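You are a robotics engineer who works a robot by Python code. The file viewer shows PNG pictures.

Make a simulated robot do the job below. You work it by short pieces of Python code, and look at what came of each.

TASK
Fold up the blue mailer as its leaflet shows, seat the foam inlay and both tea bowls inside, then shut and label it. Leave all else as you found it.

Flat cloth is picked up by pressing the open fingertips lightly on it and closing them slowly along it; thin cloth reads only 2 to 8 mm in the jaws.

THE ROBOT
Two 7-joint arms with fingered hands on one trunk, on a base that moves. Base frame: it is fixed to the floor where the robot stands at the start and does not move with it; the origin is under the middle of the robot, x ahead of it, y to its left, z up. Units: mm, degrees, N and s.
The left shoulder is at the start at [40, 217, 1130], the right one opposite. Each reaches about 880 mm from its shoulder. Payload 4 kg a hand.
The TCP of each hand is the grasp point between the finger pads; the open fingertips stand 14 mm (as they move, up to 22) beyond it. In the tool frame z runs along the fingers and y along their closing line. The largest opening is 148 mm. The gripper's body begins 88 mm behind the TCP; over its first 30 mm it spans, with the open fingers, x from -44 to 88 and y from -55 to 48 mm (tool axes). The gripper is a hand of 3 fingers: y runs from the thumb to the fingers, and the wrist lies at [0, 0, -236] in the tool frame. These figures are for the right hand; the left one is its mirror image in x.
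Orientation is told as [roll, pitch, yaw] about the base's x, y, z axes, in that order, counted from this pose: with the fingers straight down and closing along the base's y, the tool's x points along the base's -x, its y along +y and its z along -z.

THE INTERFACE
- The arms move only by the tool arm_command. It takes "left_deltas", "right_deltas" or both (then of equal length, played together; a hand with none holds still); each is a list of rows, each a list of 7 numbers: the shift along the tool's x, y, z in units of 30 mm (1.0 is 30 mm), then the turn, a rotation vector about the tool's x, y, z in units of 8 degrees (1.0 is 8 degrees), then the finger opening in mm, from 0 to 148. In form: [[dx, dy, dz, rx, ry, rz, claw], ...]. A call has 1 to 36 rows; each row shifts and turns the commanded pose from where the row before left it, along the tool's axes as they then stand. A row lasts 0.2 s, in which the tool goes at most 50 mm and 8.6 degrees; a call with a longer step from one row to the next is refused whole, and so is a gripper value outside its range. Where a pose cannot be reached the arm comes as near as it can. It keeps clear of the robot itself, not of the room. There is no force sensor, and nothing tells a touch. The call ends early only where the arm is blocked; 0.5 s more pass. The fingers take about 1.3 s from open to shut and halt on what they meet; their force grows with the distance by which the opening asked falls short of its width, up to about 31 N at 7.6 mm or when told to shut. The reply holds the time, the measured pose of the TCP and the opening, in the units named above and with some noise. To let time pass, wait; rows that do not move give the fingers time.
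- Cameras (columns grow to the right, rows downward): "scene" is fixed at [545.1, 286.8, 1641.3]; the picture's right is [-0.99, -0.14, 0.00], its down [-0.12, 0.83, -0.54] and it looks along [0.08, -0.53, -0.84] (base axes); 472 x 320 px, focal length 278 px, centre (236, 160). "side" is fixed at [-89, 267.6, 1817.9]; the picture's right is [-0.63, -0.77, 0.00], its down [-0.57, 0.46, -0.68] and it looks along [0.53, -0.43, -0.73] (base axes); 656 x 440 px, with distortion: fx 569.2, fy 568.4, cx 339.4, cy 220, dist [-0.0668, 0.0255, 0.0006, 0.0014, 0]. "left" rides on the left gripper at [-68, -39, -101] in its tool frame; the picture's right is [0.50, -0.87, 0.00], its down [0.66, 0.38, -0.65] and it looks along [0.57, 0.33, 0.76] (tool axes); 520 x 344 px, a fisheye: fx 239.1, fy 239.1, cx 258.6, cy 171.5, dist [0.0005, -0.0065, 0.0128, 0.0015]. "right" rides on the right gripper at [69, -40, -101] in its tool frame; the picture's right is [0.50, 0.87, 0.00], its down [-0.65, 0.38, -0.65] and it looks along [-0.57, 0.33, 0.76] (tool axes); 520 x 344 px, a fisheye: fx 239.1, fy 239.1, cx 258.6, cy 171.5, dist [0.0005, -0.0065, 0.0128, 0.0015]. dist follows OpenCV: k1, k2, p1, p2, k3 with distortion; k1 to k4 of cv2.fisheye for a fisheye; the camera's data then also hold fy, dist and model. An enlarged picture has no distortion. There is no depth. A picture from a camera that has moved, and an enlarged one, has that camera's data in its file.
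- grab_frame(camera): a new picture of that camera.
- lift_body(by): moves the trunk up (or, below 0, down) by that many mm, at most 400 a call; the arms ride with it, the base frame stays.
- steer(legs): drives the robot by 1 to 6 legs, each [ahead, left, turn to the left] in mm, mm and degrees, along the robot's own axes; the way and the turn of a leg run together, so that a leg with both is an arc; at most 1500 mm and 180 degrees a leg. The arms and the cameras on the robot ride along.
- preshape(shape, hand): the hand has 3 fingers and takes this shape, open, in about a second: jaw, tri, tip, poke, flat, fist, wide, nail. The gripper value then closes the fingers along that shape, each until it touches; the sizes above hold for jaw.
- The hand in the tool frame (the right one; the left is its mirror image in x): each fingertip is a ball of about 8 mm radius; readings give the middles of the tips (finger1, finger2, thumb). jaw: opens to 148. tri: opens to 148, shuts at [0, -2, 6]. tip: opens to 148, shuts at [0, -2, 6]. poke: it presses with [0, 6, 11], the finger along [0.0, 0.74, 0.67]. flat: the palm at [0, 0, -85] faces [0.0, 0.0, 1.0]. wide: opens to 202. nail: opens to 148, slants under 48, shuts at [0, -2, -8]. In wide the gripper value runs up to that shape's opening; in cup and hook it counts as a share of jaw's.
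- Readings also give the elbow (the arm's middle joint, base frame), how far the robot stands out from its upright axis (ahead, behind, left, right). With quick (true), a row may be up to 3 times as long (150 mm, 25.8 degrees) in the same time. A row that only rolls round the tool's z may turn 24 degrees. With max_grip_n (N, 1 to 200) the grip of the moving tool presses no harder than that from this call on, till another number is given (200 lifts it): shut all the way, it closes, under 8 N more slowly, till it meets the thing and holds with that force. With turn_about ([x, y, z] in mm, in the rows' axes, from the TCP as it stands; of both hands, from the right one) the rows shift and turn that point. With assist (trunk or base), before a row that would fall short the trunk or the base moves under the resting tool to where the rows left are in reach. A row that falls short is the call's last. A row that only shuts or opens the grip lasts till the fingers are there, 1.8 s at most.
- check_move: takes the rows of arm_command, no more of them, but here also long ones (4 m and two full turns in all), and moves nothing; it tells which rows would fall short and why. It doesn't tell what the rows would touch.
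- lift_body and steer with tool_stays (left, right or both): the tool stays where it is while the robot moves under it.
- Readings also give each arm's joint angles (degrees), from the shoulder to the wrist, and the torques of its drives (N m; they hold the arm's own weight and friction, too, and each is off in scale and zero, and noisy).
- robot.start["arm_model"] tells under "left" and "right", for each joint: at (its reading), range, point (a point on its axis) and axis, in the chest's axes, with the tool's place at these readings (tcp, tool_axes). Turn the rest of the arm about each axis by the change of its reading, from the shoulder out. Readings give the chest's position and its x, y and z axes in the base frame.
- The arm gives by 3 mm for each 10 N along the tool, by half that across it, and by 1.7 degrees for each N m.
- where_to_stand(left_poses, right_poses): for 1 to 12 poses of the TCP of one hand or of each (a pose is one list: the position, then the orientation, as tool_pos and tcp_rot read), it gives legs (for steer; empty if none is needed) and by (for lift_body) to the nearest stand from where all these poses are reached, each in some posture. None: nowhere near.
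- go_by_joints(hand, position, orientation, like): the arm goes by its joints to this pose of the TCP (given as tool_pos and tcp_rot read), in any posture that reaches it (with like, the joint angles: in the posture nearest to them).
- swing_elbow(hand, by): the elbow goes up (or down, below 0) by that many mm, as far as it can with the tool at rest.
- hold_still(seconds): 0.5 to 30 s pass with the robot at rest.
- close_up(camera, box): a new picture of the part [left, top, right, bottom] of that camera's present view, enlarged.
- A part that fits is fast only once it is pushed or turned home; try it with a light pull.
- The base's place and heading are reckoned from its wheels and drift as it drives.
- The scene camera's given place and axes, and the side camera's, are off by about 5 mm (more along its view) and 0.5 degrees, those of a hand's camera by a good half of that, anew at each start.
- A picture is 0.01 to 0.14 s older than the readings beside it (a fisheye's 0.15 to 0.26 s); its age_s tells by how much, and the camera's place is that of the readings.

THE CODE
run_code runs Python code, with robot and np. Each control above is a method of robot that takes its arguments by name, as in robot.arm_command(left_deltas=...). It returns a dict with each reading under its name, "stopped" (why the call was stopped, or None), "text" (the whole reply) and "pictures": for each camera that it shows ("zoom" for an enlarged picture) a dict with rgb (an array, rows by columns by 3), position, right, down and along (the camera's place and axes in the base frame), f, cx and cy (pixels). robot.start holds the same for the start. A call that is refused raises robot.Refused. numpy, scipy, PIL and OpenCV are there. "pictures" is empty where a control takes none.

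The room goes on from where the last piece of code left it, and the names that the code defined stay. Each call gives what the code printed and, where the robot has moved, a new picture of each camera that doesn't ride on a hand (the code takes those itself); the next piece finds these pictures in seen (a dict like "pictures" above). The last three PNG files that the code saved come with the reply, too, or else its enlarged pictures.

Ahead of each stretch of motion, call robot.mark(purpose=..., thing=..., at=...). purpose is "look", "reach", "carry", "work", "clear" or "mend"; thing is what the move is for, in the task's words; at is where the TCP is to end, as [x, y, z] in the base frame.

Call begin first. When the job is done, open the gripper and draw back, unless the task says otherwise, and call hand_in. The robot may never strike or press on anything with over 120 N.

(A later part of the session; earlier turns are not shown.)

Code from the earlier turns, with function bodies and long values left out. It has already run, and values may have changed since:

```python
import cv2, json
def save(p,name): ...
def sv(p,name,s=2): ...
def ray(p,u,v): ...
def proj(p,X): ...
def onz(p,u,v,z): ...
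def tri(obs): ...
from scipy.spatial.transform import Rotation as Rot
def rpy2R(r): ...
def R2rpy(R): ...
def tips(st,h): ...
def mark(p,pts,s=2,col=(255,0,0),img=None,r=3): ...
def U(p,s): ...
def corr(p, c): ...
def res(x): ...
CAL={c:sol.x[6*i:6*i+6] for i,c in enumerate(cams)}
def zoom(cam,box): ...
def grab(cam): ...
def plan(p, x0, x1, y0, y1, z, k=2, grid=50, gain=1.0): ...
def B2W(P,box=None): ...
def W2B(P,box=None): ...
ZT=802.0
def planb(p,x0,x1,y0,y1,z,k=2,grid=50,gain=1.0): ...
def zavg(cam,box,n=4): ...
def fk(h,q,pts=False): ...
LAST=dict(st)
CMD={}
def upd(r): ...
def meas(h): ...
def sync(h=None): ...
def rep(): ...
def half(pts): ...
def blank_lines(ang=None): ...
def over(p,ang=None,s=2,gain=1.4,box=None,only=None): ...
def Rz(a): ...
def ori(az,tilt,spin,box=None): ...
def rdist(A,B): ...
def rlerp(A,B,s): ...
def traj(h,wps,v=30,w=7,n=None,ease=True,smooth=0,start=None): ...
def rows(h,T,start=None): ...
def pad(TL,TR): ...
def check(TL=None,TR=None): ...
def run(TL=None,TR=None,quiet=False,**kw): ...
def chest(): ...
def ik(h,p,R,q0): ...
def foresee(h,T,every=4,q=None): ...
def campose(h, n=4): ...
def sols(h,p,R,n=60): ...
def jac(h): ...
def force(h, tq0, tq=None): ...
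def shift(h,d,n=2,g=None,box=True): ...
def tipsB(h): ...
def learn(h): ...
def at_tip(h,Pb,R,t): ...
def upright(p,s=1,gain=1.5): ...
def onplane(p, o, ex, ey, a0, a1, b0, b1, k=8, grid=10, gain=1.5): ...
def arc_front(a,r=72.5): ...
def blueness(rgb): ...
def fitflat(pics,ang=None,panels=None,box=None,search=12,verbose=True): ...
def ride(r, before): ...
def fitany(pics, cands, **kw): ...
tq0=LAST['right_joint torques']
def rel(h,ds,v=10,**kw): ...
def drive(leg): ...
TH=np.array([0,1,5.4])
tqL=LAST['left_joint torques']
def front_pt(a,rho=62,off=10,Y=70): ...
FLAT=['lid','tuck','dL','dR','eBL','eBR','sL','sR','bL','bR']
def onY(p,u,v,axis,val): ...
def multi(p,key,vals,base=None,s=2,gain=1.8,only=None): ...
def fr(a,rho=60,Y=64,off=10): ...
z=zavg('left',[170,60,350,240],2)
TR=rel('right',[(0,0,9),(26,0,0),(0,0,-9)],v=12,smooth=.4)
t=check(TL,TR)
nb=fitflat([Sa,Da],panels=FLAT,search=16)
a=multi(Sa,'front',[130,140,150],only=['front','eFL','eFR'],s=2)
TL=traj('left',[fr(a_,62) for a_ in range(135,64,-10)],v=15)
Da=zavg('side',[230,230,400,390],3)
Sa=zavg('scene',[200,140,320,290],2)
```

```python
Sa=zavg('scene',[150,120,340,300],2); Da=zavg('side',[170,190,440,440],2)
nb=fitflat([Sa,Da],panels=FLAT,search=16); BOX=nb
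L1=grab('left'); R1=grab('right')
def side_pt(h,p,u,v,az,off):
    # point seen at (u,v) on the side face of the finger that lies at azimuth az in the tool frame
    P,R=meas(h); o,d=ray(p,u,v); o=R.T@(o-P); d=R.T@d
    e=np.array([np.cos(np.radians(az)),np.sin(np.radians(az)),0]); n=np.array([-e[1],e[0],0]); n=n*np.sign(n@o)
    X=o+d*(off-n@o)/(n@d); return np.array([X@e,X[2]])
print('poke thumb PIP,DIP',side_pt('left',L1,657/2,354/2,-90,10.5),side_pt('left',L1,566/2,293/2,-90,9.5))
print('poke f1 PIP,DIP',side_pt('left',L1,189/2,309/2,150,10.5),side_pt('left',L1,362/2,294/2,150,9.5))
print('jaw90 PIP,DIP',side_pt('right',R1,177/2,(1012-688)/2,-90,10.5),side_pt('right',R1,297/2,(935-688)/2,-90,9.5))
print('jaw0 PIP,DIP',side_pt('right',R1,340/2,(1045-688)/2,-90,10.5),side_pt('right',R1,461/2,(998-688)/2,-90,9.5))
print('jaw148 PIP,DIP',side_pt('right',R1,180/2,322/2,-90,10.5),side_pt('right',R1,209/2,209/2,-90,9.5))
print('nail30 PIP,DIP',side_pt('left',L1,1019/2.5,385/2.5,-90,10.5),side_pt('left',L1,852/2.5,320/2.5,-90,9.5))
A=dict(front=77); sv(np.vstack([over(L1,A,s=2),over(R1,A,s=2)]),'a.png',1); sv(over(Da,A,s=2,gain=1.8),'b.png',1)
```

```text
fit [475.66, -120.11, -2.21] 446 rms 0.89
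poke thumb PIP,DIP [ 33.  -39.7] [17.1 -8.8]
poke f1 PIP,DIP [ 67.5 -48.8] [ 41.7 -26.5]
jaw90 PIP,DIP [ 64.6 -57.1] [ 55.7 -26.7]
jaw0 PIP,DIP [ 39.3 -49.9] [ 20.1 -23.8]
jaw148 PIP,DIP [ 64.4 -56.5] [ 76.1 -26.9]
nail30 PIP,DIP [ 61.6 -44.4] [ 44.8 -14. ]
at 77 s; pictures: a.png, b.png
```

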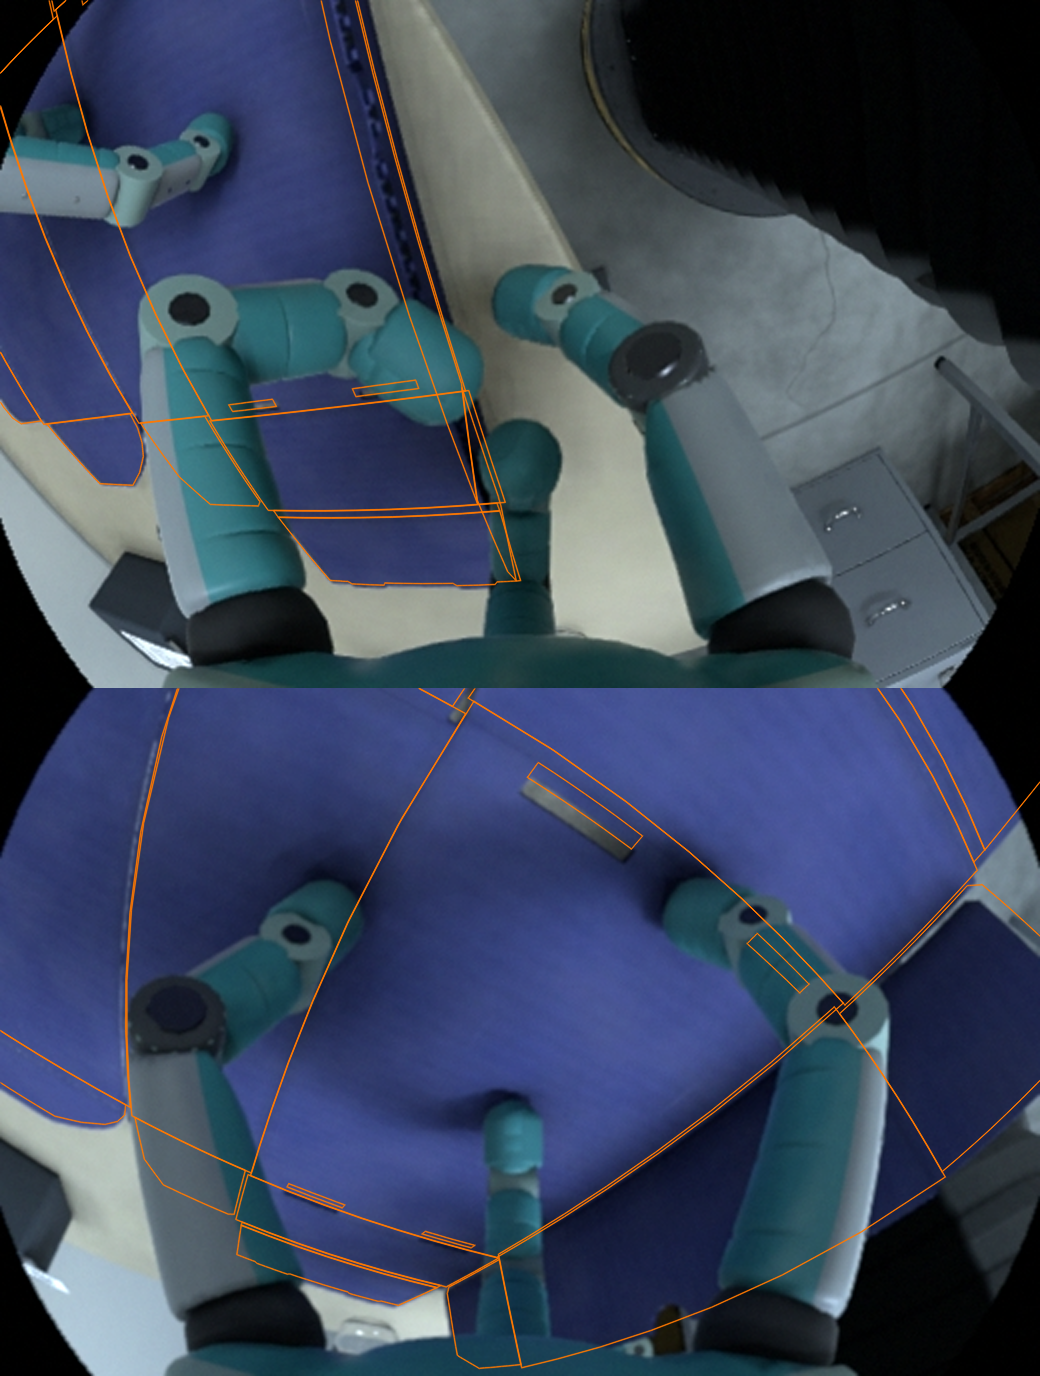

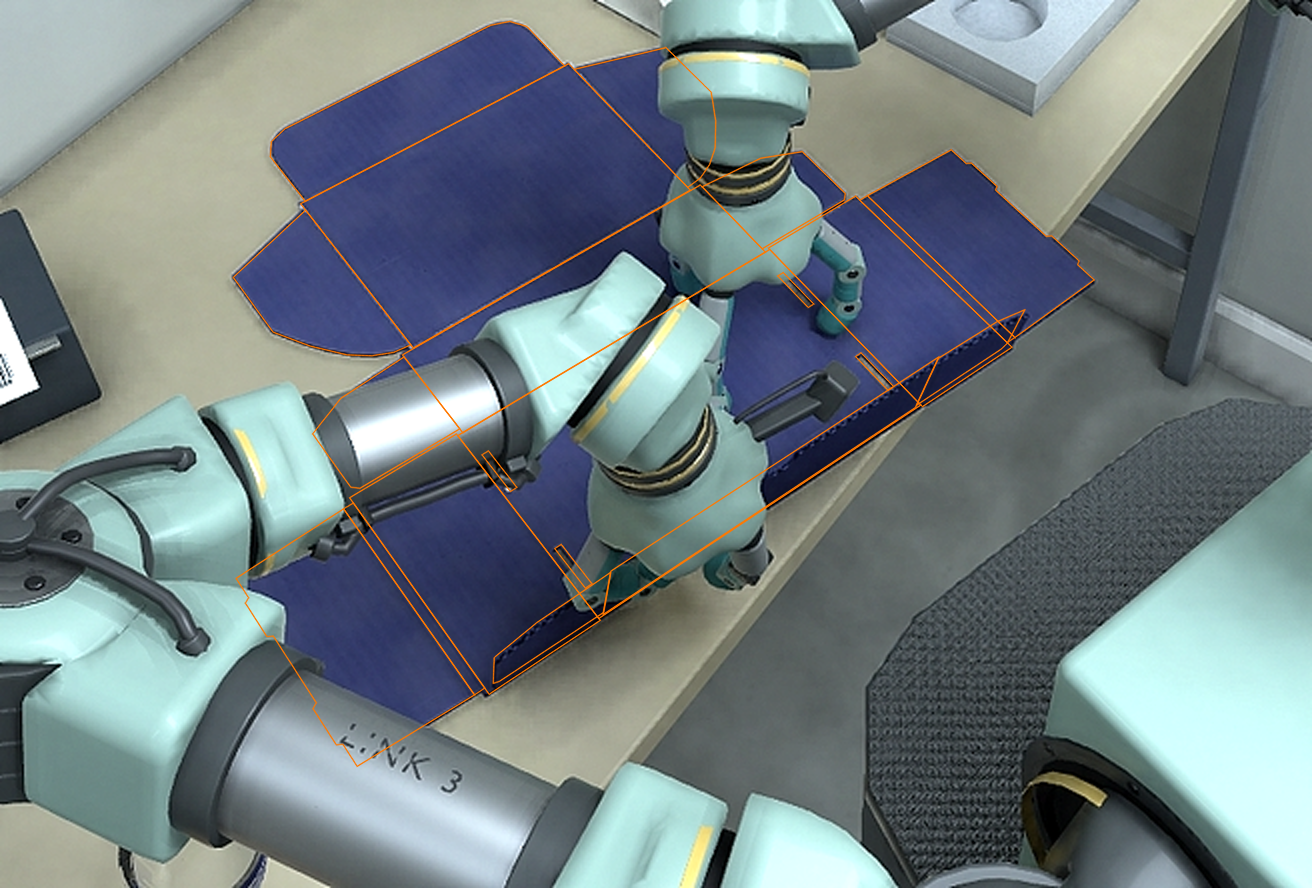

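```python
def hand_spheres(h,shape,w=0):
    # (centre in tool frame, radius, tag)
    S=[]
    def chain(pts,az,tag):
        e=np.array([np.cos(np.radians(az)),np.sin(np.radians(az)),0]); P=[e*r+[0,0,z] for r,z in pts]
        for (a,b),rad,n,t in zip(zip(P[:-1],P[1:]),(11,10,9),(4,4,3),('p','m','d')):
            for s in np.linspace(0,1,n,endpoint=False): S.append((a+(b-a)*s,rad,tag+t))
        S.append((P[-1],8.,tag+'t'))
    if shape=='poke':
        chain([(40,-86),(33,-40),(17,-9),(0,5.5)],-90,'T')
        for az,t in((30,'A'),(150,'B')): chain([(40,-86),(67,-49),(42,-26.5),(18,-32)],az,t)
    else:
        f=lambda v: np.interp(w,[0,45,90,148],v)
        for az,t in((-90,'T'),(30,'A'),(150,'B')): chain([(40,-86),(f([40,54,65,67]),f([-42,-45,-50,-49])),(f([19,39,57,79]),-16),(max(8+w/2-(2.5 if w==0 else 0),5.5),6)],az,t)
    for az in(-90,30,150): 
        for z in(-103,-120): S.append((np.array([32*np.cos(np.radians(az)),32*np.sin(np.radians(az)),z]),20,'body'))
    S.append((np.array([0,0,-122.]),38,'body'))
    for z,r_ in((-160,36),(-195,45),(-236,58)): S.append((np.array([0,0,float(z)]),r_,'wrist'))
    sx=1 if h=='right' else -1
    S.append((np.array([sx*74,-43,-108.]),15,'cam')); S.append((np.array([sx*52,-30,-120.]),10,'cam'))
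    return np.array([s[0] for s in S]),np.array([s[1] for s in S]),[s[2] for s in S]
def polydist(P,X):
    # distance of points X to the flat polygon P
    n=np.cross(P[1]-P[0],P[2]-P[0]); 
    for k in range(3,len(P)):
        if np.linalg.norm(n)>1e-3: break
        n=np.cross(P[1]-P[0],P[k]-P[0])
    n=n/np.linalg.norm(n); e1=(P[1]-P[0])/np.linalg.norm(P[1]-P[0]); e2=np.cross(n,e1)
    p2=np.c_[(P-P[0])@e1,(P-P[0])@e2].astype(np.float32); x2=np.c_[(X-P[0])@e1,(X-P[0])@e2]; d=(X-P[0])@n
    o=np.array([max(0,-cv2.pointPolygonTest(p2,(float(a),float(b)),True)) for a,b in x2])
    return np.hypot(o,d)
def clear(h,shape,w,pose,panels,skip=(),top=3):
    C,r_,tg=hand_spheres(h,shape,w); X=W2B(pose[0]+C@pose[1].T); out=[]
    for n,P in panels.items():
        if n.startswith('slot'): continue
        d=polydist(P,X)-r_-1.25
        for i in np.argsort(d)[:8]:
            if not any(tg[i].startswith(a) and (b is None or n in b) for a,b in skip): out.append((round(float(d[i]),1),tg[i],n)); break
    d=X[:,2]-r_; i=np.argmin(d); out.append((round(float(d[i]),1),tg[i],'table'))
    return sorted(out)[:top]
KB,KL,KT=3.6,3.35,3.25
def chain_pts(a):
    P=[np.array([76.5,1.25])]; t=np.cumsum(np.radians(a))
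    for L,x in zip((73,148.5,67),t): P.append(P[-1]+L*np.array([np.cos(x),np.sin(x)]))
    return np.array(P),t
def lid_state(tb,s,wscale=1.0):
    # back wall at tb, finger at s mm along the sheet from the back crease
    a=np.array([tb,0,0.]); Mb=KB*min(tb,50+0.1*(tb-50))
    for it in range(200):
        P,t=chain_pts(a); k=0 if s<=73 else (1 if s<=221.5 else 2); s0=(0,73,221.5)[k]
        u=np.array([np.cos(t[k]),np.sin(t[k])]); n=np.array([-u[1],u[0]]); c=P[k]+u*(s-s0)
        G=[(P[0]+P[1])/2,(P[1]+P[2])/2,(P[2]+P[3])/2]; Wt=np.array([.127,.22,.067])*wscale
        mg=[sum(Wt[j]*(G[j][0]-P[i][0]) for j in range(i,3)) for i in range(3)]
        lev=[(c-P[i])@u if i<=k else 0 for i in range(3)]
        F=(Mb+mg[0])/lev[0]; a2=np.array([tb,(F*lev[1]-mg[1])/KL,(F*lev[2]-mg[2])/KT]); a=a*.7+a2*.3
    return a,c-n*9.3,F
for tb in(0,5,15,30,45,60,75,90,105,120):
    a,c,F=lid_state(tb,250); print(tb,a,c,round(F,2))
def hang(t0,wscale=1.0):
    # sheet held at the front crease, far edge on the table with slope t0
    a=np.array([t0,t0,t0,t0],float); Ls=np.array([67,148.5,73,153]); Wt=np.array([.067,.22,.127,.40])*wscale
    for it in range(100):
        x=np.r_[0,np.cumsum(Ls*np.cos(np.radians(a)))]; g=(x[1:]+x[:-1])/2; Rf=(Wt*(x[-1]-g)).sum()/x[-1]
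        M=[Rf*x[i]-(Wt[:i]*(x[i]-g[:i])).sum() for i in(1,2,3)]; a=.5*a+.5*(t0+np.r_[0,np.cumsum(np.array(M)/[KT,KL,KB])])
    return a,365-x,np.r_[0,np.cumsum(Ls*np.sin(np.radians(a)))]
for t0 in(0,10,17,22): print(*hang(t0))
```

```text
0 [0.  2.9 1.2] [326.9   1.6] 0.22
5 [5.  6.8 1.8] [324.5  35.7] 0.29
15 [15.  14.8  3.1] [304.9 101.6] 0.42
30 [30.  27.7  5. ] [240.5 184.3] 0.61
45 [45.  42.3  7.2] [142.3 230.3] 0.81
60 [60.  48.1  7.9] [ 62.8 235.3] 0.87
75 [75.  48.3  7.7] [  2.2 223.5] 0.83
90 [90.  48.3  7.6] [-52.7 196.8] 0.8
105 [105.   48.2   7.4] [-98.7 157.1] 0.77
120 [120.   48.1   7.3] [-133.   106.7] 0.76
[ 0.   6.  18.2 29. ] [365.  298.  150.3  80.9 -52.9] [  0.    0.   15.4  38.2 112.4]
[10.  15.7 27.2 37.3] [365.  299.  156.1  91.2 -30.5] [  0.   11.6  51.9  85.3 178. ]
[17.  22.5 33.3 42.8] [365.  300.9 163.7 102.7  -9.6] [  0.   19.6  76.4 116.5 220.4]
[22.  27.3 37.6 46.5] [365.  302.9 170.9 113.    7.7] [  0.   25.1  93.1 137.6 248.6]
at 77 s; pictures: none, as the robot has not moved
```

```python
def oriP(az,tilt,d=0): return ori(az,tilt,az+90+d)
TH=np.array([0,0.5,5.5])
def tippose(P,R,t=None): return (B2W(P)-R@(TH if t is None else t),R)
def hang_panels(t0,front=77):
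    a,X,Z=hang(t0); L=blank_lines(dict(front=front,back=a[3]-a[2],lid=a[2]-a[1],tuck=a[1]-a[0]))
    Ry=Rot.from_euler('y',a[3],degrees=True).as_matrix()
    return {n:(P-[-76.5,0,1])@Ry.T+[X[-1],0,Z[-1]+1] for n,P in L.items()}
def boxpanels(c,ex,lo,hi):
    # an upright block given in the base frame, as polygons in the box frame
    ey=np.array([-ex[1],ex[0]]); q=[np.array(c)+np.array(ex)*a+ey*b for a,b in((lo[0],lo[1]),(hi[0],lo[1]),(hi[0],hi[1]),(lo[0],hi[1]))]
    B=[W2B([*p,ZT+lo[2]]) for p in q]; T=[W2B([*p,ZT+hi[2]]) for p in q]
    return [np.array(T)]+[np.array([B[i],B[(i+1)%4],T[(i+1)%4],T[i]]) for i in range(4)]
def room():
    o={}
    ex=np.array([np.cos(np.radians(-8)),np.sin(np.radians(-8))])
    for i,P in enumerate(boxpanels((805.5,194.5),ex,(-85,-62,0),(25,62,78))): o['disp%d'%i]=P
    o['label']=W2B([[801,165,880],[810,224,880],[697,240,879],[689,181,879]])
    o['leaf']=W2B([[728,-316,802],[823,-721,802],[965,-681,1068],[873,-276,1067]])
    ex=np.array([np.cos(np.radians(13)),np.sin(np.radians(13))])
    for i,P in enumerate(boxpanels((523.5,-455.5),ex,(0,-198,0),(122,0,33))): o['foam%d'%i]=P
    for i,c in enumerate([(556,293),(405,240)]):
        for j,P in enumerate(boxpanels(c,(1,0),(-36,-36,0),(36,36,48))): o['bowl%d_%d'%(i,j)]=P
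    return o
RM=room(); HP=hang_panels(17)
for az,tl in((120,35),(110,35),(100,35),(120,28),(115,40)):
    R=oriP(az,tl); print(az,tl,[clear('left','poke',0,tippose(P,R),{**HP,**RM},top=2) for P in([314,135,11],[314,110,11],[314,88,10])])
    w=tippose([314,88,10],R); print('   reach',np.linalg.norm(w[0]-236*R[:,2]-[38+75,82,1130]).round(0))
def lidpath():
    W=[]
    for tb,az,tl in((1,120,38),(5,120,48),(10,118,57),(15,115,60),(22,108,60),(30,100,60),(38,95,60),(45,90,60),(52,90,60),(60,90,57),(68,88,52),(76,85,45),(85,80,38),(95,75,30),(105,70,24)):
        a,c,F=lid_state(tb,250); W.append((a,[c[0],88,max(c[1],11)],oriP(az,tl,0 if az>=90 else 90-az)))
    for tb,s,Y,tl in((112,200,80,20),(120,150,65,20),(128,110,45,20),(137,80,30,18),(145,62,20,15),(152,60,15,12)):
        a,c,F=lid_state(tb,s); W.append((a,[c[0],Y,c[1]],oriP(70,tl,20)))
    return W
for a,P,R in lidpath():
    pn=blank_lines(dict(front=77,back=a[0],lid=a[1],tuck=a[2])); ps=tippose(P,R)
    print(a,np.array(P),clear('left','poke',0,ps,{**pn,**RM},skip=[('Tt',('tuck','lid','back')),('Td',('tuck','lid','back'))],top=2),np.linalg.norm(ps[0]-236*R[:,2]-[113,82,1130]).round(0))
```

```text
120 35 [[(2.4, 'Td', 'table'), (5.8, 'Tm', 'dL')], [(-3.7, 'Tp', 'dL'), (0.7, 'Tt', 'tuck')], [(-10.0, 'Tm', 'dL'), (-2.2, 'Td', 'tuck')]]
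   reach 627.0
110 35 [[(2.4, 'Td', 'table'), (6.7, 'Bd', 'dL')], [(0.7, 'Tt', 'tuck'), (2.4, 'Td', 'table')], [(-2.6, 'Td', 'tuck'), (-0.8, 'Tm', 'dL')]]
   reach 649.0
100 35 [[(2.4, 'Td', 'table'), (6.2, 'Bd', 'dL')], [(0.7, 'Tt', 'tuck'), (2.4, 'Td', 'table')], [(-3.3, 'Td', 'tuck'), (1.4, 'Td', 'table')]]
   reach 672.0
120 28 [[(2.8, 'Tt', 'table'), (5.4, 'Tm', 'dL')], [(-1.3, 'Tm', 'dL'), (0.7, 'Tt', 'tuck')], [(-6.9, 'Tm', 'dL'), (-3.8, 'Tm', 'lid')]]
   reach 636.0
115 40 [[(1.7, 'Td', 'table'), (6.3, 'Bd', 'dL')], [(-1.1, 'Tp', 'dL'), (0.7, 'Tt', 'tuck')], [(-10.4, 'cam', 'dL'), (-1.7, 'Td', 'tuck')]]
   reach 634.0
[1.  3.7 1.3] [326.8  88.   11. ] [(0.4, 'Tm', 'tuck'), (2.0, 'Td', 'table')] 636.0
[5.  6.8 1.8] [324.5  88.   35.7] [(2.7, 'Tm', 'tuck'), (6.1, 'Tm', 'lid')] 621.0
[10.  10.8  2.5] [317.1  88.   69.2] [(4.2, 'Tm', 'tuck'), (7.2, 'Tm', 'lid')] 611.0
[15.  14.8  3.1] [304.9  88.  101.6] [(4.2, 'Tm', 'tuck'), (7.7, 'Tm', 'lid')] 603.0
[22.  20.6  4. ] [279.8  88.  143.5] [(4.8, 'Tm', 'tuck'), (10.1, 'Tm', 'lid')] 597.0
[30.  27.7  5. ] [240.5  88.  184.3] [(5.9, 'Tm', 'tuck'), (13.0, 'Tm', 'lid')] 585.0
[38.  35.2  6.1] [191.5  88.  214.6] [(6.2, 'Tm', 'tuck'), (14.1, 'Tm', 'lid')] 554.0
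[45.  42.3  7.2] [142.3  88.  230.3] [(5.6, 'Bt', 'tuck'), (14.7, 'Tm', 'lid')] 525.0
[52.  47.8  8. ] [ 96.3  88.  235.1] [(4.8, 'Bd', 'tuck'), (14.4, 'Tm', 'lid')] 480.0
[60.  48.1  7.9] [ 62.8  88.  235.3] [(4.2, 'Bd', 'tuck'), (16.0, 'Tm', 'lid')] 447.0
[68.  48.2  7.8] [ 30.  88. 231.] [(5.4, 'Bd', 'tuck'), (18.6, 'Tm', 'lid')] 420.0
[76.  48.3  7.7] [ -1.7  88.  222.2] [(8.4, 'Tm', 'tuck'), (21.8, 'Tm', 'lid')] 395.0
[85.  48.3  7.6] [-35.2  88.  207.3] [(10.4, 'Tm', 'tuck'), (24.5, 'Tm', 'lid')] 370.0
[95.  48.2  7.5] [-69.1  88.  184.9] [(12.9, 'Tm', 'tuck'), (26.9, 'Tm', 'lid')] 339.0
[105.   48.2   7.4] [-98.7  88.  157.1] [(15.2, 'Tm', 'tuck'), (27.8, 'Tm', 'lid')] 309.0
[112.   42.7   0.6] [-61.7  80.  131.5] [(8.8, 'Td', 'dL'), (12.9, 'Tm', 'lid')] 339.0
[120.   35.9   0.6] [-26.5  65.  104.5] [(12.9, 'Tm', 'lid'), (16.7, 'Tm', 'dL')] 375.0
[128.   25.5   0.6] [ 2.6 45.  83.6] [(12.8, 'Tm', 'lid'), (29.4, 'Tm', 'dL')] 407.0
[137.   11.8   0.6] [21.9 30.  62.6] [(13.1, 'Tm', 'lid'), (16.6, 'Tm', 'back')] 428.0
[145.    7.6   0.6] [31.  20.  44.4] [(13.6, 'Tm', 'back'), (13.7, 'Tm', 'lid')] 439.0
[152.    8.    0.7] [27.9 15.  37.6] [(15.5, 'Tm', 'back'), (16.1, 'Tm', 'lid')] 437.0
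at 77 s; pictures: none, as the robot has not moved
```

```python
SH=np.array([85.,0,0])
def shifted(T,d): return [(p+d,R,g) for p,R,g in T]
Rw=oriP(105,35); pw=tippose([275,150,80],Rw)[0]
for m,q,el in sols('left',pw-SH,Rw,80)[:14]: print(round(m),q.round(0),el.round(0))
Wp=[(tippose([270,88,11],Rw)[0],Rw,0)]+[(tippose(P,R)[0],R,0) for a,P,R in lidpath()[1:]]
Tp=shifted(traj('left',Wp,v=30,start=(pw,Rw,0)),-SH)
for q0_ in ([85,45,-100,50,-90,50,120],[85,45,-100,50,90,-50,-60]):
    print(); q,e,el=ik('left',pw-SH,Rw,q0_); foresee('left',Tp,4,q)
```

```text
46 [  75.   25.  -59.   48. -116.   96.   91.] [ 369.  215. 1053.]
46 [  77.   26.  -66.   48. -108.   92.   93.] [ 369.  220. 1064.]
46 [  72.   23.  -51.   48.  118. -100.  -29.] [ 369.  208. 1042.]
46 [  72.   23.  -49.   48.  116. -102.  -28.] [ 369.  205. 1038.]
45 [ 73.  24. -53.  48. 119. -99. -29.] [ 369.  210. 1044.]
44 [  69.   21.  -40.   48.  111. -107.  -26.] [ 369.  196. 1028.]
44 [  69.   21.  -40.   48.  111. -107.  -26.] [ 369.  196. 1028.]
42 [  68.   19.  -35.   48.  108. -110.  -25.] [ 369.  189. 1022.]
41 [  67.   18.  -31.   48.  106. -113.  -25.] [ 370.  183. 1017.]
40 [  67.   17.  -28.   48.  104. -115.  -24.] [ 370.  179. 1014.]
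40 [ 76.  25. -63.  48. 124. -94. -32.] [ 369.  217. 1058.]
38 [  92.   26. -109.   49.  -64.   72.   91.] [ 374.  223. 1131.]
37 [  72.   23.  -48.   48. -127.  102.   89.] [ 369.  205. 1038.]
25 [  65.    2.   13.   48.   77. -138.  -24.] [ 377.  105. 1000.]

0 [  88.   27. -100.   49.  -73.   74.   94.] 0.1 [ 374.  223. 1112.]
4 [ 81.  22. -97.  48. -72.  61. 102.] 0.0 [ 378.  197. 1070.]
8 [ 76.  29. -83.  55. -62.  53. 101.] 0.0 [ 358.  239. 1053.]
12 [ 85.  36. -83.  65. -62.  70.  93.] 0.0 [ 347.  275. 1102.]
16 [ 88.  47. -82.  89. -61.  71.  99.] 0.0 [ 305.  334. 1123.]
20 [ 97.  56. -88. 116. -71.  68. 123.] 0.0 [ 262.  371. 1158.]
24 [106.  49. -98. 135. -88.  75. 149.] 0.0 [ 287.  343. 1197.]
28 [ 100.   37. -104.  120.  -96.   73.  146.] 0.0 [ 341.  281. 1175.]
32 [  97.   23. -109.  108. -103.   73.  149.] 0.0 [ 381.  201. 1158.]

0 [ 80.  26. -76.  49. 132. -85. -36.] 0.1 [ 370.  222. 1074.]
4 [ 73.  22. -76.  48. 125. -71. -37.] 0.0 [ 372.  195. 1036.]
8 [ 69.  28. -65.  55. 130. -61. -43.] 0.0 [ 353.  231. 1021.]
12 [ 76.  34. -64.  65. 144. -80. -38.] 0.0 [ 347.  266. 1063.]
16 [ 77.  45. -63.  89. 150. -81. -30.] 0.0 [ 309.  323. 1077.]
20 [ 83.  54. -69. 116. 143. -78. -10.] 0.0 [ 271.  366. 1112.]
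24 [ 94.  49. -82. 135. 135. -86.  19.] 0.0 [ 295.  343. 1150.]
28 [ 87.  38. -87. 120. 125. -89.  15.] 0.0 [ 342.  285. 1114.]
32 [ 84.  25. -93. 108. 117. -91.  17.] 0.0 [ 376.  213. 1093.]
at 77 s; pictures: none, as the robot has not moved
```

```python
def armpts(h,q):
    c,C=chest(); p,R,P,A=fk(h,q,True); return C@p+c,C@R,C@P[1]+c,C@P[3]+c,C@P[5]+c
def allspheres(h,shape,w,pose,q=None):
    C,r_,tg=hand_spheres(h,shape,w); X=pose[0]+C@pose[1].T
    if q is not None:
        _,_,sh,el,wr=armpts(h,q); F=np.linspace(el,wr,8); X=np.vstack([X,F]); r_=np.r_[r_,[62,58,52,45,45,48,55,58]]; tg=tg+['fore']*8
    return X,r_,tg
def between(a,b):
    D=np.linalg.norm(a[0][:,None]-b[0][None],axis=2)-a[1][:,None]-b[1][None]; i,j=np.unravel_index(D.argmin(),D.shape); return round(float(D[i,j]),1),a[2][i],b[2][j]
Tup=traj('left',[(CMD['left'][0]+[2,10,40],None,None),(CMD['left'][0]+[25,45,75],None,None)],v=25,smooth=.6)
q1=foresee('left',Tup,0)
qw,e,el=ik('left',pw-SH,Rw,[88,27,-100,49,-73,74,94]); print(q1,qw,e)
RS=allspheres('right','jaw',90,meas('right'),LAST['right_joint angles']); PN={**blank_lines(dict(front=77)),**RM}
for T_ in Tup: print(clear('left','poke',0,T_[:2],PN,top=1),end=' ')
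print()
for s_ in np.linspace(0,1,9):
    q=q1+(qw-q1)*s_; p,R,*_=armpts('left',q); print(W2B(p),between(allspheres('left','poke',0,(p,R),q),RS),clear('left','poke',0,(p,R),PN,top=1))
```

```text
[ 109.1   41.3 -107.9  125.4 -101.1   78.5 -106. ] [  88.9   27.1 -100.1   48.5  -73.    75.6   92.9] 0.11537875167627896
[(8.0, 'Ad', 'front')] [(15.2, 'Tt', 'front')] [(19.8, 'Tt', 'front')] [(28.4, 'Tt', 'front')] [(37.7, 'Tt', 'front')] [(42.6, 'Tt', 'front')] 
[-94.1 110.2 129.1] (96.3, 'Bm', 'fore') [(42.6, 'Tt', 'front')]
[-54.5 103.5 127.1] (45.5, 'cam', 'fore') [(53.1, 'Tt', 'front')]
[-15.4  99.6 124.4] (71.1, 'cam', 'fore') [(74.7, 'Ad', 'front')]
[ 22.9  98.9 120.8] (88.9, 'body', 'fore') [(92.8, 'Am', 'front')]
[ 60.2 101.6 116.1] (98.0, 'Am', 'body') [(99.8, 'Tt', 'base')]
[ 95.9 107.9 110.2] (88.8, 'Am', 'fore') [(94.0, 'Tt', 'back')]
[129.7 118.  103. ] (126.8, 'Am', 'fore') [(86.9, 'Tt', 'back')]
[161.  132.   94.4] (167.2, 'Bm', 'body') [(78.5, 'Tt', 'dL')]
[189.1 150.1  84.3] (175.9, 'Bm', 'body') [(68.2, 'Td', 'dL')]
at 77 s; pictures: none, as the robot has not moved
```

```python
fl=lambda v:[float(x) for x in v]
robot.mark(purpose='reach',thing='lid of the blue mailer (to raise the back wall)',at=fl(pw))
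run(Tup,quiet=True)
r=upd(robot.go_by_joints(hand='left',position=fl(pw-SH),orientation=fl(R2rpy(Rw)),like=fl(qw))); CMD['left']=(pw-SH,Rw); rep()
r=upd(robot.steer(legs=[[85,0,0]],tool_stays='right')); print(r['text'])
sync(); OFF={'left':np.zeros(3),'right':np.zeros(3)}
Sa=zavg('scene',[150,120,340,300],2); Da=zavg('side',[170,190,440,440],2)
nb=fitflat([Sa,Da],panels=FLAT,search=16); BOX=nb
L1=grab('left'); R1=grab('right'); A=dict(front=77); sv(np.vstack([over(L1,A,s=2),over(R1,A,s=2)]),'a.png',1)
print(fitflat([L1],panels=FLAT),fitflat([R1],panels=FLAT))
```

```text
left box [189.9 148.9  83.1] err [ 0.7 -1.3 -1.1] [-0.2 -0.  -0.2] w 0.4 q [  89.   28. -100.   51.  -73.   75.   94.] tq [21.24, 0.07, 5.8, -0.96, 0.42, 0.12, 0.0]
right box [ 25.8 -61.7  15.5] err [ 1.7  1.5 12. ] [-0.2  0.5 -0.7] w 90.3 q [  94.   16. -109.   91. -111.   85.   47.] tq [8.08, 0.78, -0.32, 1.16, -0.71, -0.59, -0.27]
t 84.1 stopped None
t: 87.0
left_tool_pos: [753.4, 22.7, 885.3]
left_tcp_rot: [35.0, 0.1, -167.4]
left_width: 0.4
left_shape: poke
left_fingertips: [[-16.3, 10.1, -32.3], [16.3, 9.5, -32.4], [0.0, 0.4, 6.6]]
left_joint angles: [88.9, 28.2, -99.7, 50.5, -73.5, 75.0, 93.6]
left_joint torques: [21.31, -0.44, 5.64, -0.7, 0.49, 0.17, 0.03]
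left_elbow: [453.2, 229.9, 1118.6]
right_tool_pos: [497.6, -181.2, 817.6]
right_tcp_rot: [0.4, -0.1, 92.0]
right_width: 89.0
right_shape: jaw
right_fingertips: [[46.2, 26.1, 5.7], [-46.0, 26.5, 6.3], [-0.2, -53.4, 5.2]]
right_joint angles: [93.6, 19.6, -109.3, 111.1, -117.8, 85.2, 64.6]
right_joint torques: [7.95, 0.58, -0.11, -0.2, -1.05, -0.58, -0.2]
right_elbow: [471.7, -443.7, 1143.1]
trunk travel left (down, up): [-300.0, 205.0]
robot x, y, heading: [77.3, -132.7, -0.1]
stands out: [747.0, 276.0, 432.0, 378.0]
chest position: [82.3, -132.9, 1128.5]
chest axes: [[1.0, 0.0004, -0.0029], [-0.0004, 1.0, -0.0008], [0.0029, 0.0008, 1.0]]
fit [475.74, -119.93, -2.2] 374 rms 1.02
fit [471.76, -117.12, -2.51] 119 rms 0.43
fit [483.07, -122.32, 0.83] 24 rms 0.49
[471.7596586343051, -117.12370772597372, -2.5125861023930396] [483.0653435944382, -122.31929948845897, 0.829322106322021]
at 87 s; pictures: scene, side, a.png
```

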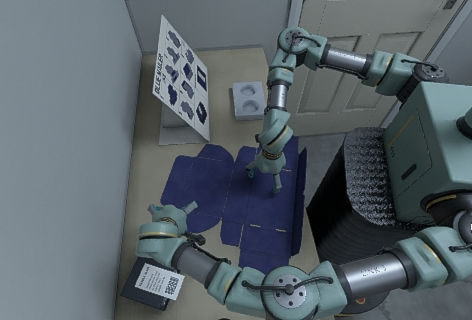

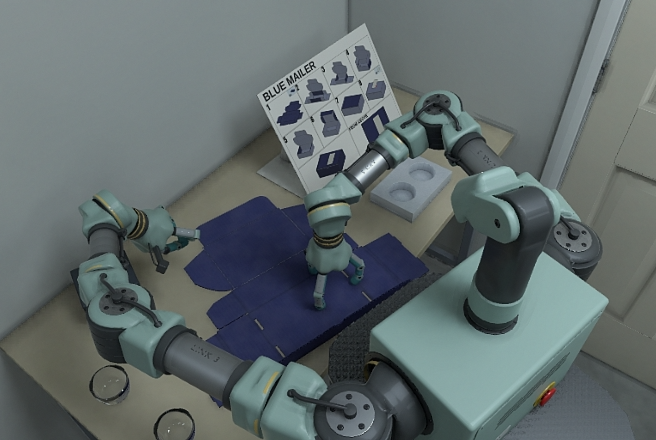

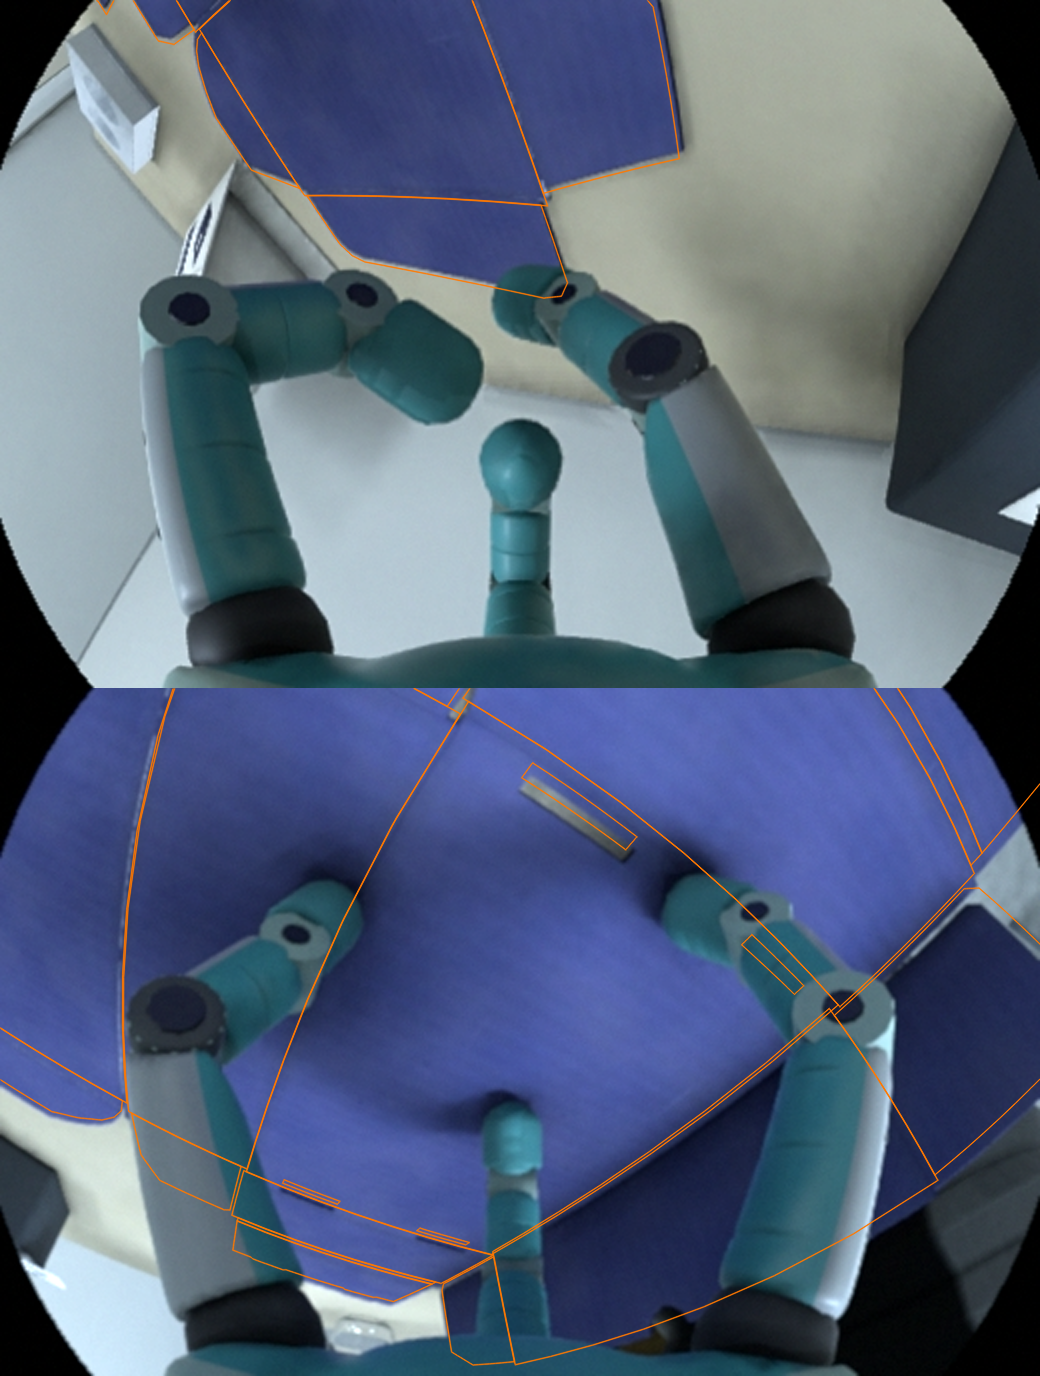

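```python
DR=np.array([-3.5,2.8,0])
def _fix(p,cam):
    q=corr(p,CAL[cam]); q['cam']=cam
    if cam in('scene','side'): q['position']=q['position']+DR
    return q
def zoom(cam,box): return _fix(robot.close_up(camera=cam,box=box)['pictures']['zoom'],cam)
def grab(cam): return _fix(robot.grab_frame(camera=cam)['pictures'][cam],cam)
BOX=[BOX[0]+DR[0],BOX[1]+DR[1],BOX[2]]
CMD['right']=(meas('right')[0]-[1.7,1.5,12],ori(0,0,94.5))
RP=ori(180,8,90); PG=np.array([0,-2,6.])
def rp(P,R,g): return (B2W(P)-R@PG,R,g)
TR=traj('right',[(B2W([22,-58,50]),None,85,20),rp([-10,-40,100],ori(180,3,90),65),rp([-92,-3,102],RP,50),rp([-92,-3,82],RP,50)],v=30,smooth=.8)
PN=blank_lines(dict(front=77))
print([clear('right','jaw',t[2],t[:2],{'f':PN['front']},top=1)[0][0] for t in TR]); t=check(None,TR); print(t); assert t.startswith('every')
robot.mark(purpose='reach',thing='front wall of the blue mailer',at=fl(rp([-87.3,-3,48],RP,0)[0]))
run(None,TR); learn('right')
R1=grab('right'); A=dict(front=77); sv(over(R1,A,s=2.5),'a.png',1)
```

```text
[-4.2, 9.2, 27.2, 46.9, 59.6, 51.6, 36.4, 21.1, 16.6, 15.9, 10.7]
every row is in reach
right fingertips at the last pose, as now bent (base frame): [[353.0, -160.0, 893.0], [358.0, -68.0, 893.0], [434.0, -117.0, 904.0]]
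left box [277.4 149.8  81.4] err [ 1.8 -0.8 -1.9] [-0.   0.1  0. ] w 0.4 q [  89.   28. -100.   51.  -74.   75.   94.] tq [21.8, 0.19, 5.73, -0.81, 0.49, 0.12, -0.03]
right box [-93.   -0.1  99.9] err [ 1.9  2.8 12.2] [ 0.   0.8 -0.3] w 48.6 q [ 102.    5.  -99.  132. -122.   97.  100.] tq [14.24, 1.28, 5.75, -0.34, -0.16, 0.04, -0.08]
t 89.7 stopped None
at 90 s; pictures: scene, side, a.png
```

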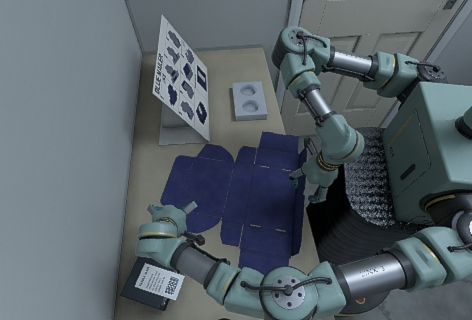

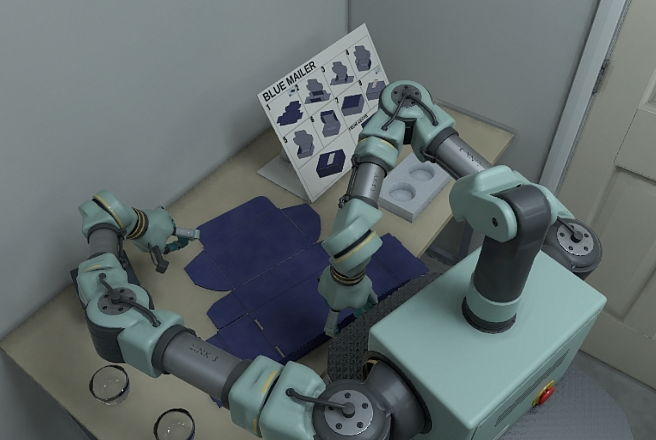

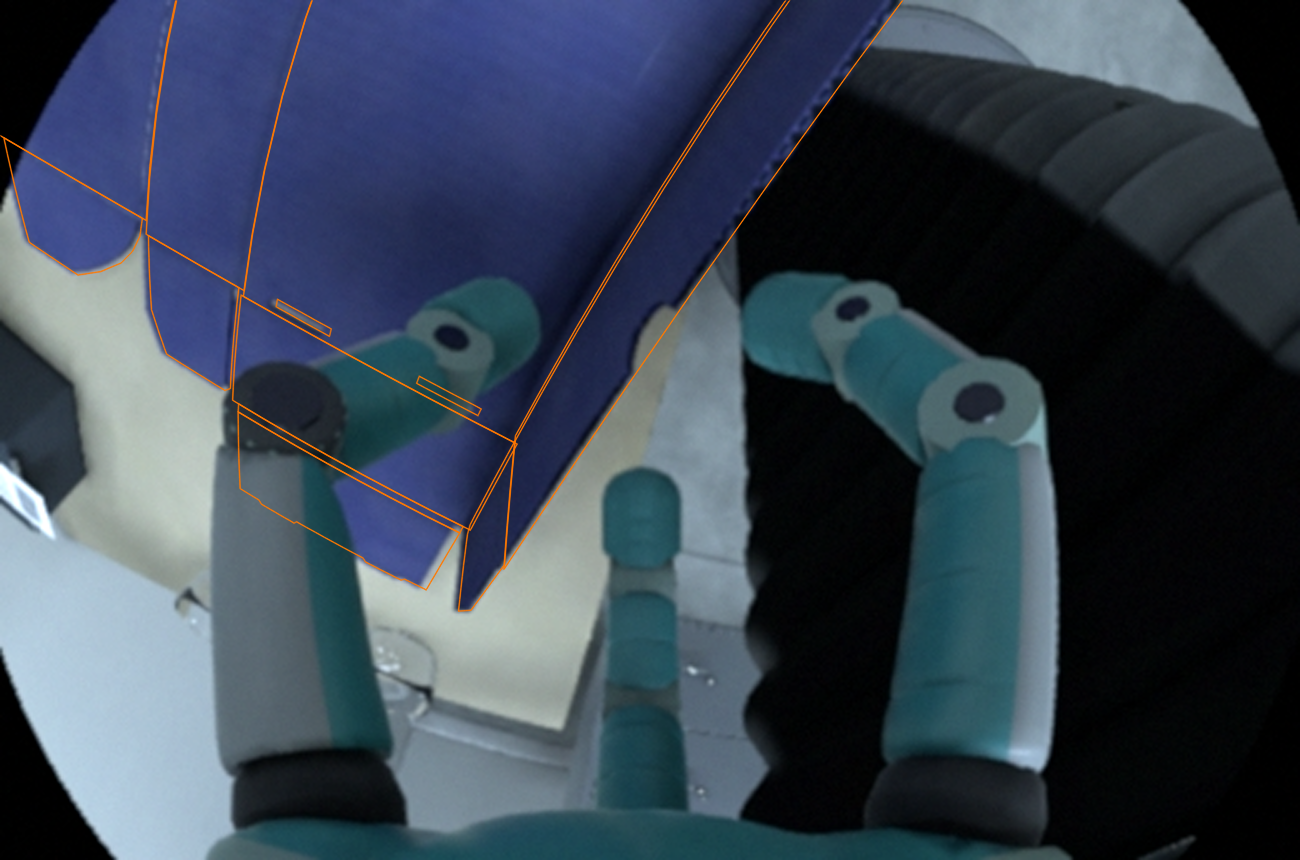

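```python
sync('right'); OFF['right']=np.zeros(3)
TR=traj('right',[rp([-90,-3,62],RP,44),rp([-87.5,-3,48],RP,30)],v=14); TR+=[(TR[-1][0],RP,0.)]
run(None,TR); print(LAST['right_fingertips'])
def liftpose(h,dx=22.,g=0.):
    be=np.interp(h,[0,30,70,112,178,220,250],[0,11,21,29,37,43,47]); d=np.radians(-13+be*0.93)
    return rp([-76.5+dx*h/220+48*np.sin(d),-3,1+h+48*np.cos(d)],ori(0,-8+be*0.58,90),g)
TR=traj('right',[liftpose(h) for h in(15,30,50,70,90,112,145,178,200,220)],v=22,smooth=.4)
foresee('right',TR); t=check(None,TR); print(t); assert t.startswith('every')
assert LAST['right_width']<8
robot.mark(purpose='work',thing='blue mailer (lift its front to get under the lid)',at=fl(TR[-1][0]))
run(None,TR); print(LAST['right_fingertips'])
def overP(p,PN,s=2,gain=1.5):
    a=over(p,False,s,gain)
    for n,P in PN.items():
        Q=np.vstack([np.linspace(P[i],P[(i+1)%len(P)],8) for i in range(len(P))]); q=(proj(p,B2W(Q))+.5)*s-.5
        cv2.polylines(a,[np.round(q*8).astype(np.int32)],True,(255,120,0),1,cv2.LINE_AA,3)
    return a
HP={n:P-[45,0,0] for n,P in hang_panels(17).items()}
Sa=zavg('scene',[150,110,350,300],2); Da=zavg('side',[170,170,440,420],2); L1=grab('left')
sv(overP(Sa,HP,2.5),'a.png',1); sv(overP(Da,HP,2,1.8),'b.png',1); sv(overP(L1,HP,2.5,1.2),'c.png',1)
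```

```text
left box [277.3 150.3  81.5] err [ 1.7 -0.3 -1.8] [-0.   0.1  0. ] w 0.4 q [  89.   28. -100.   51.  -74.   75.   94.] tq [21.67, -0.38, 5.76, -0.78, 0.49, 0.18, 0.01]
right box [-89.4  -3.6  54. ] err [ 0.9 -0.6  0.3] [ 0.1 -0.2 -0.3] w 2.5 q [  97.    4. -105.  132. -130.   95.  103.] tq [15.0, 1.54, 5.53, 0.92, -0.19, 0.18, 0.02]
t 92.8 stopped None
[[4.8, 3.7, 5.3], [-4.8, 4.1, 5.2], [-0.6, -9.6, 5.6]]
0 [  98.    6. -104.  131. -127.   94.  100.] 0.0 [ 484. -353. 1171.]
4 [ 102.   12.  -96.  119. -105.   96.   79.] 0.0 [ 476. -391. 1205.]
8 [109.  13. -91. 107. -93. 104.  62.] 0.0 [ 464. -399. 1246.]
12 [114.  12. -91.  96. -87. 113.  50.] 0.2 [ 452. -395. 1278.]
every row is in reach
right fingertips at the last pose, as now bent (base frame): [[434.0, -125.0, 1069.0], [434.0, -115.0, 1069.0], [447.0, -121.0, 1065.0]]
left box [277.3 150.2  81.6] err [ 1.7 -0.4 -1.7] [-0.   0.1  0. ] w 0.4 q [  89.   28. -100.   51.  -74.   75.   94.] tq [21.48, -0.33, 5.73, -0.82, 0.48, 0.18, -0.03]
right box [-33.3  -4.7 270.5] err [-0.5 -1.7  0.4] [ 0.3 -0.4  0.1] w 3.4 q [114.  12. -90.  97. -86. 112.  51.] tq [17.23, 1.54, 6.71, -1.84, 0.4, 0.3, -0.08]
t 95.8 stopped None
[[4.8, 3.7, 5.3], [-4.9, 2.8, 5.6], [0.2, -9.6, 5.4]]
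at 96 s; pictures: scene, side, a.png, b.png, c.png
```

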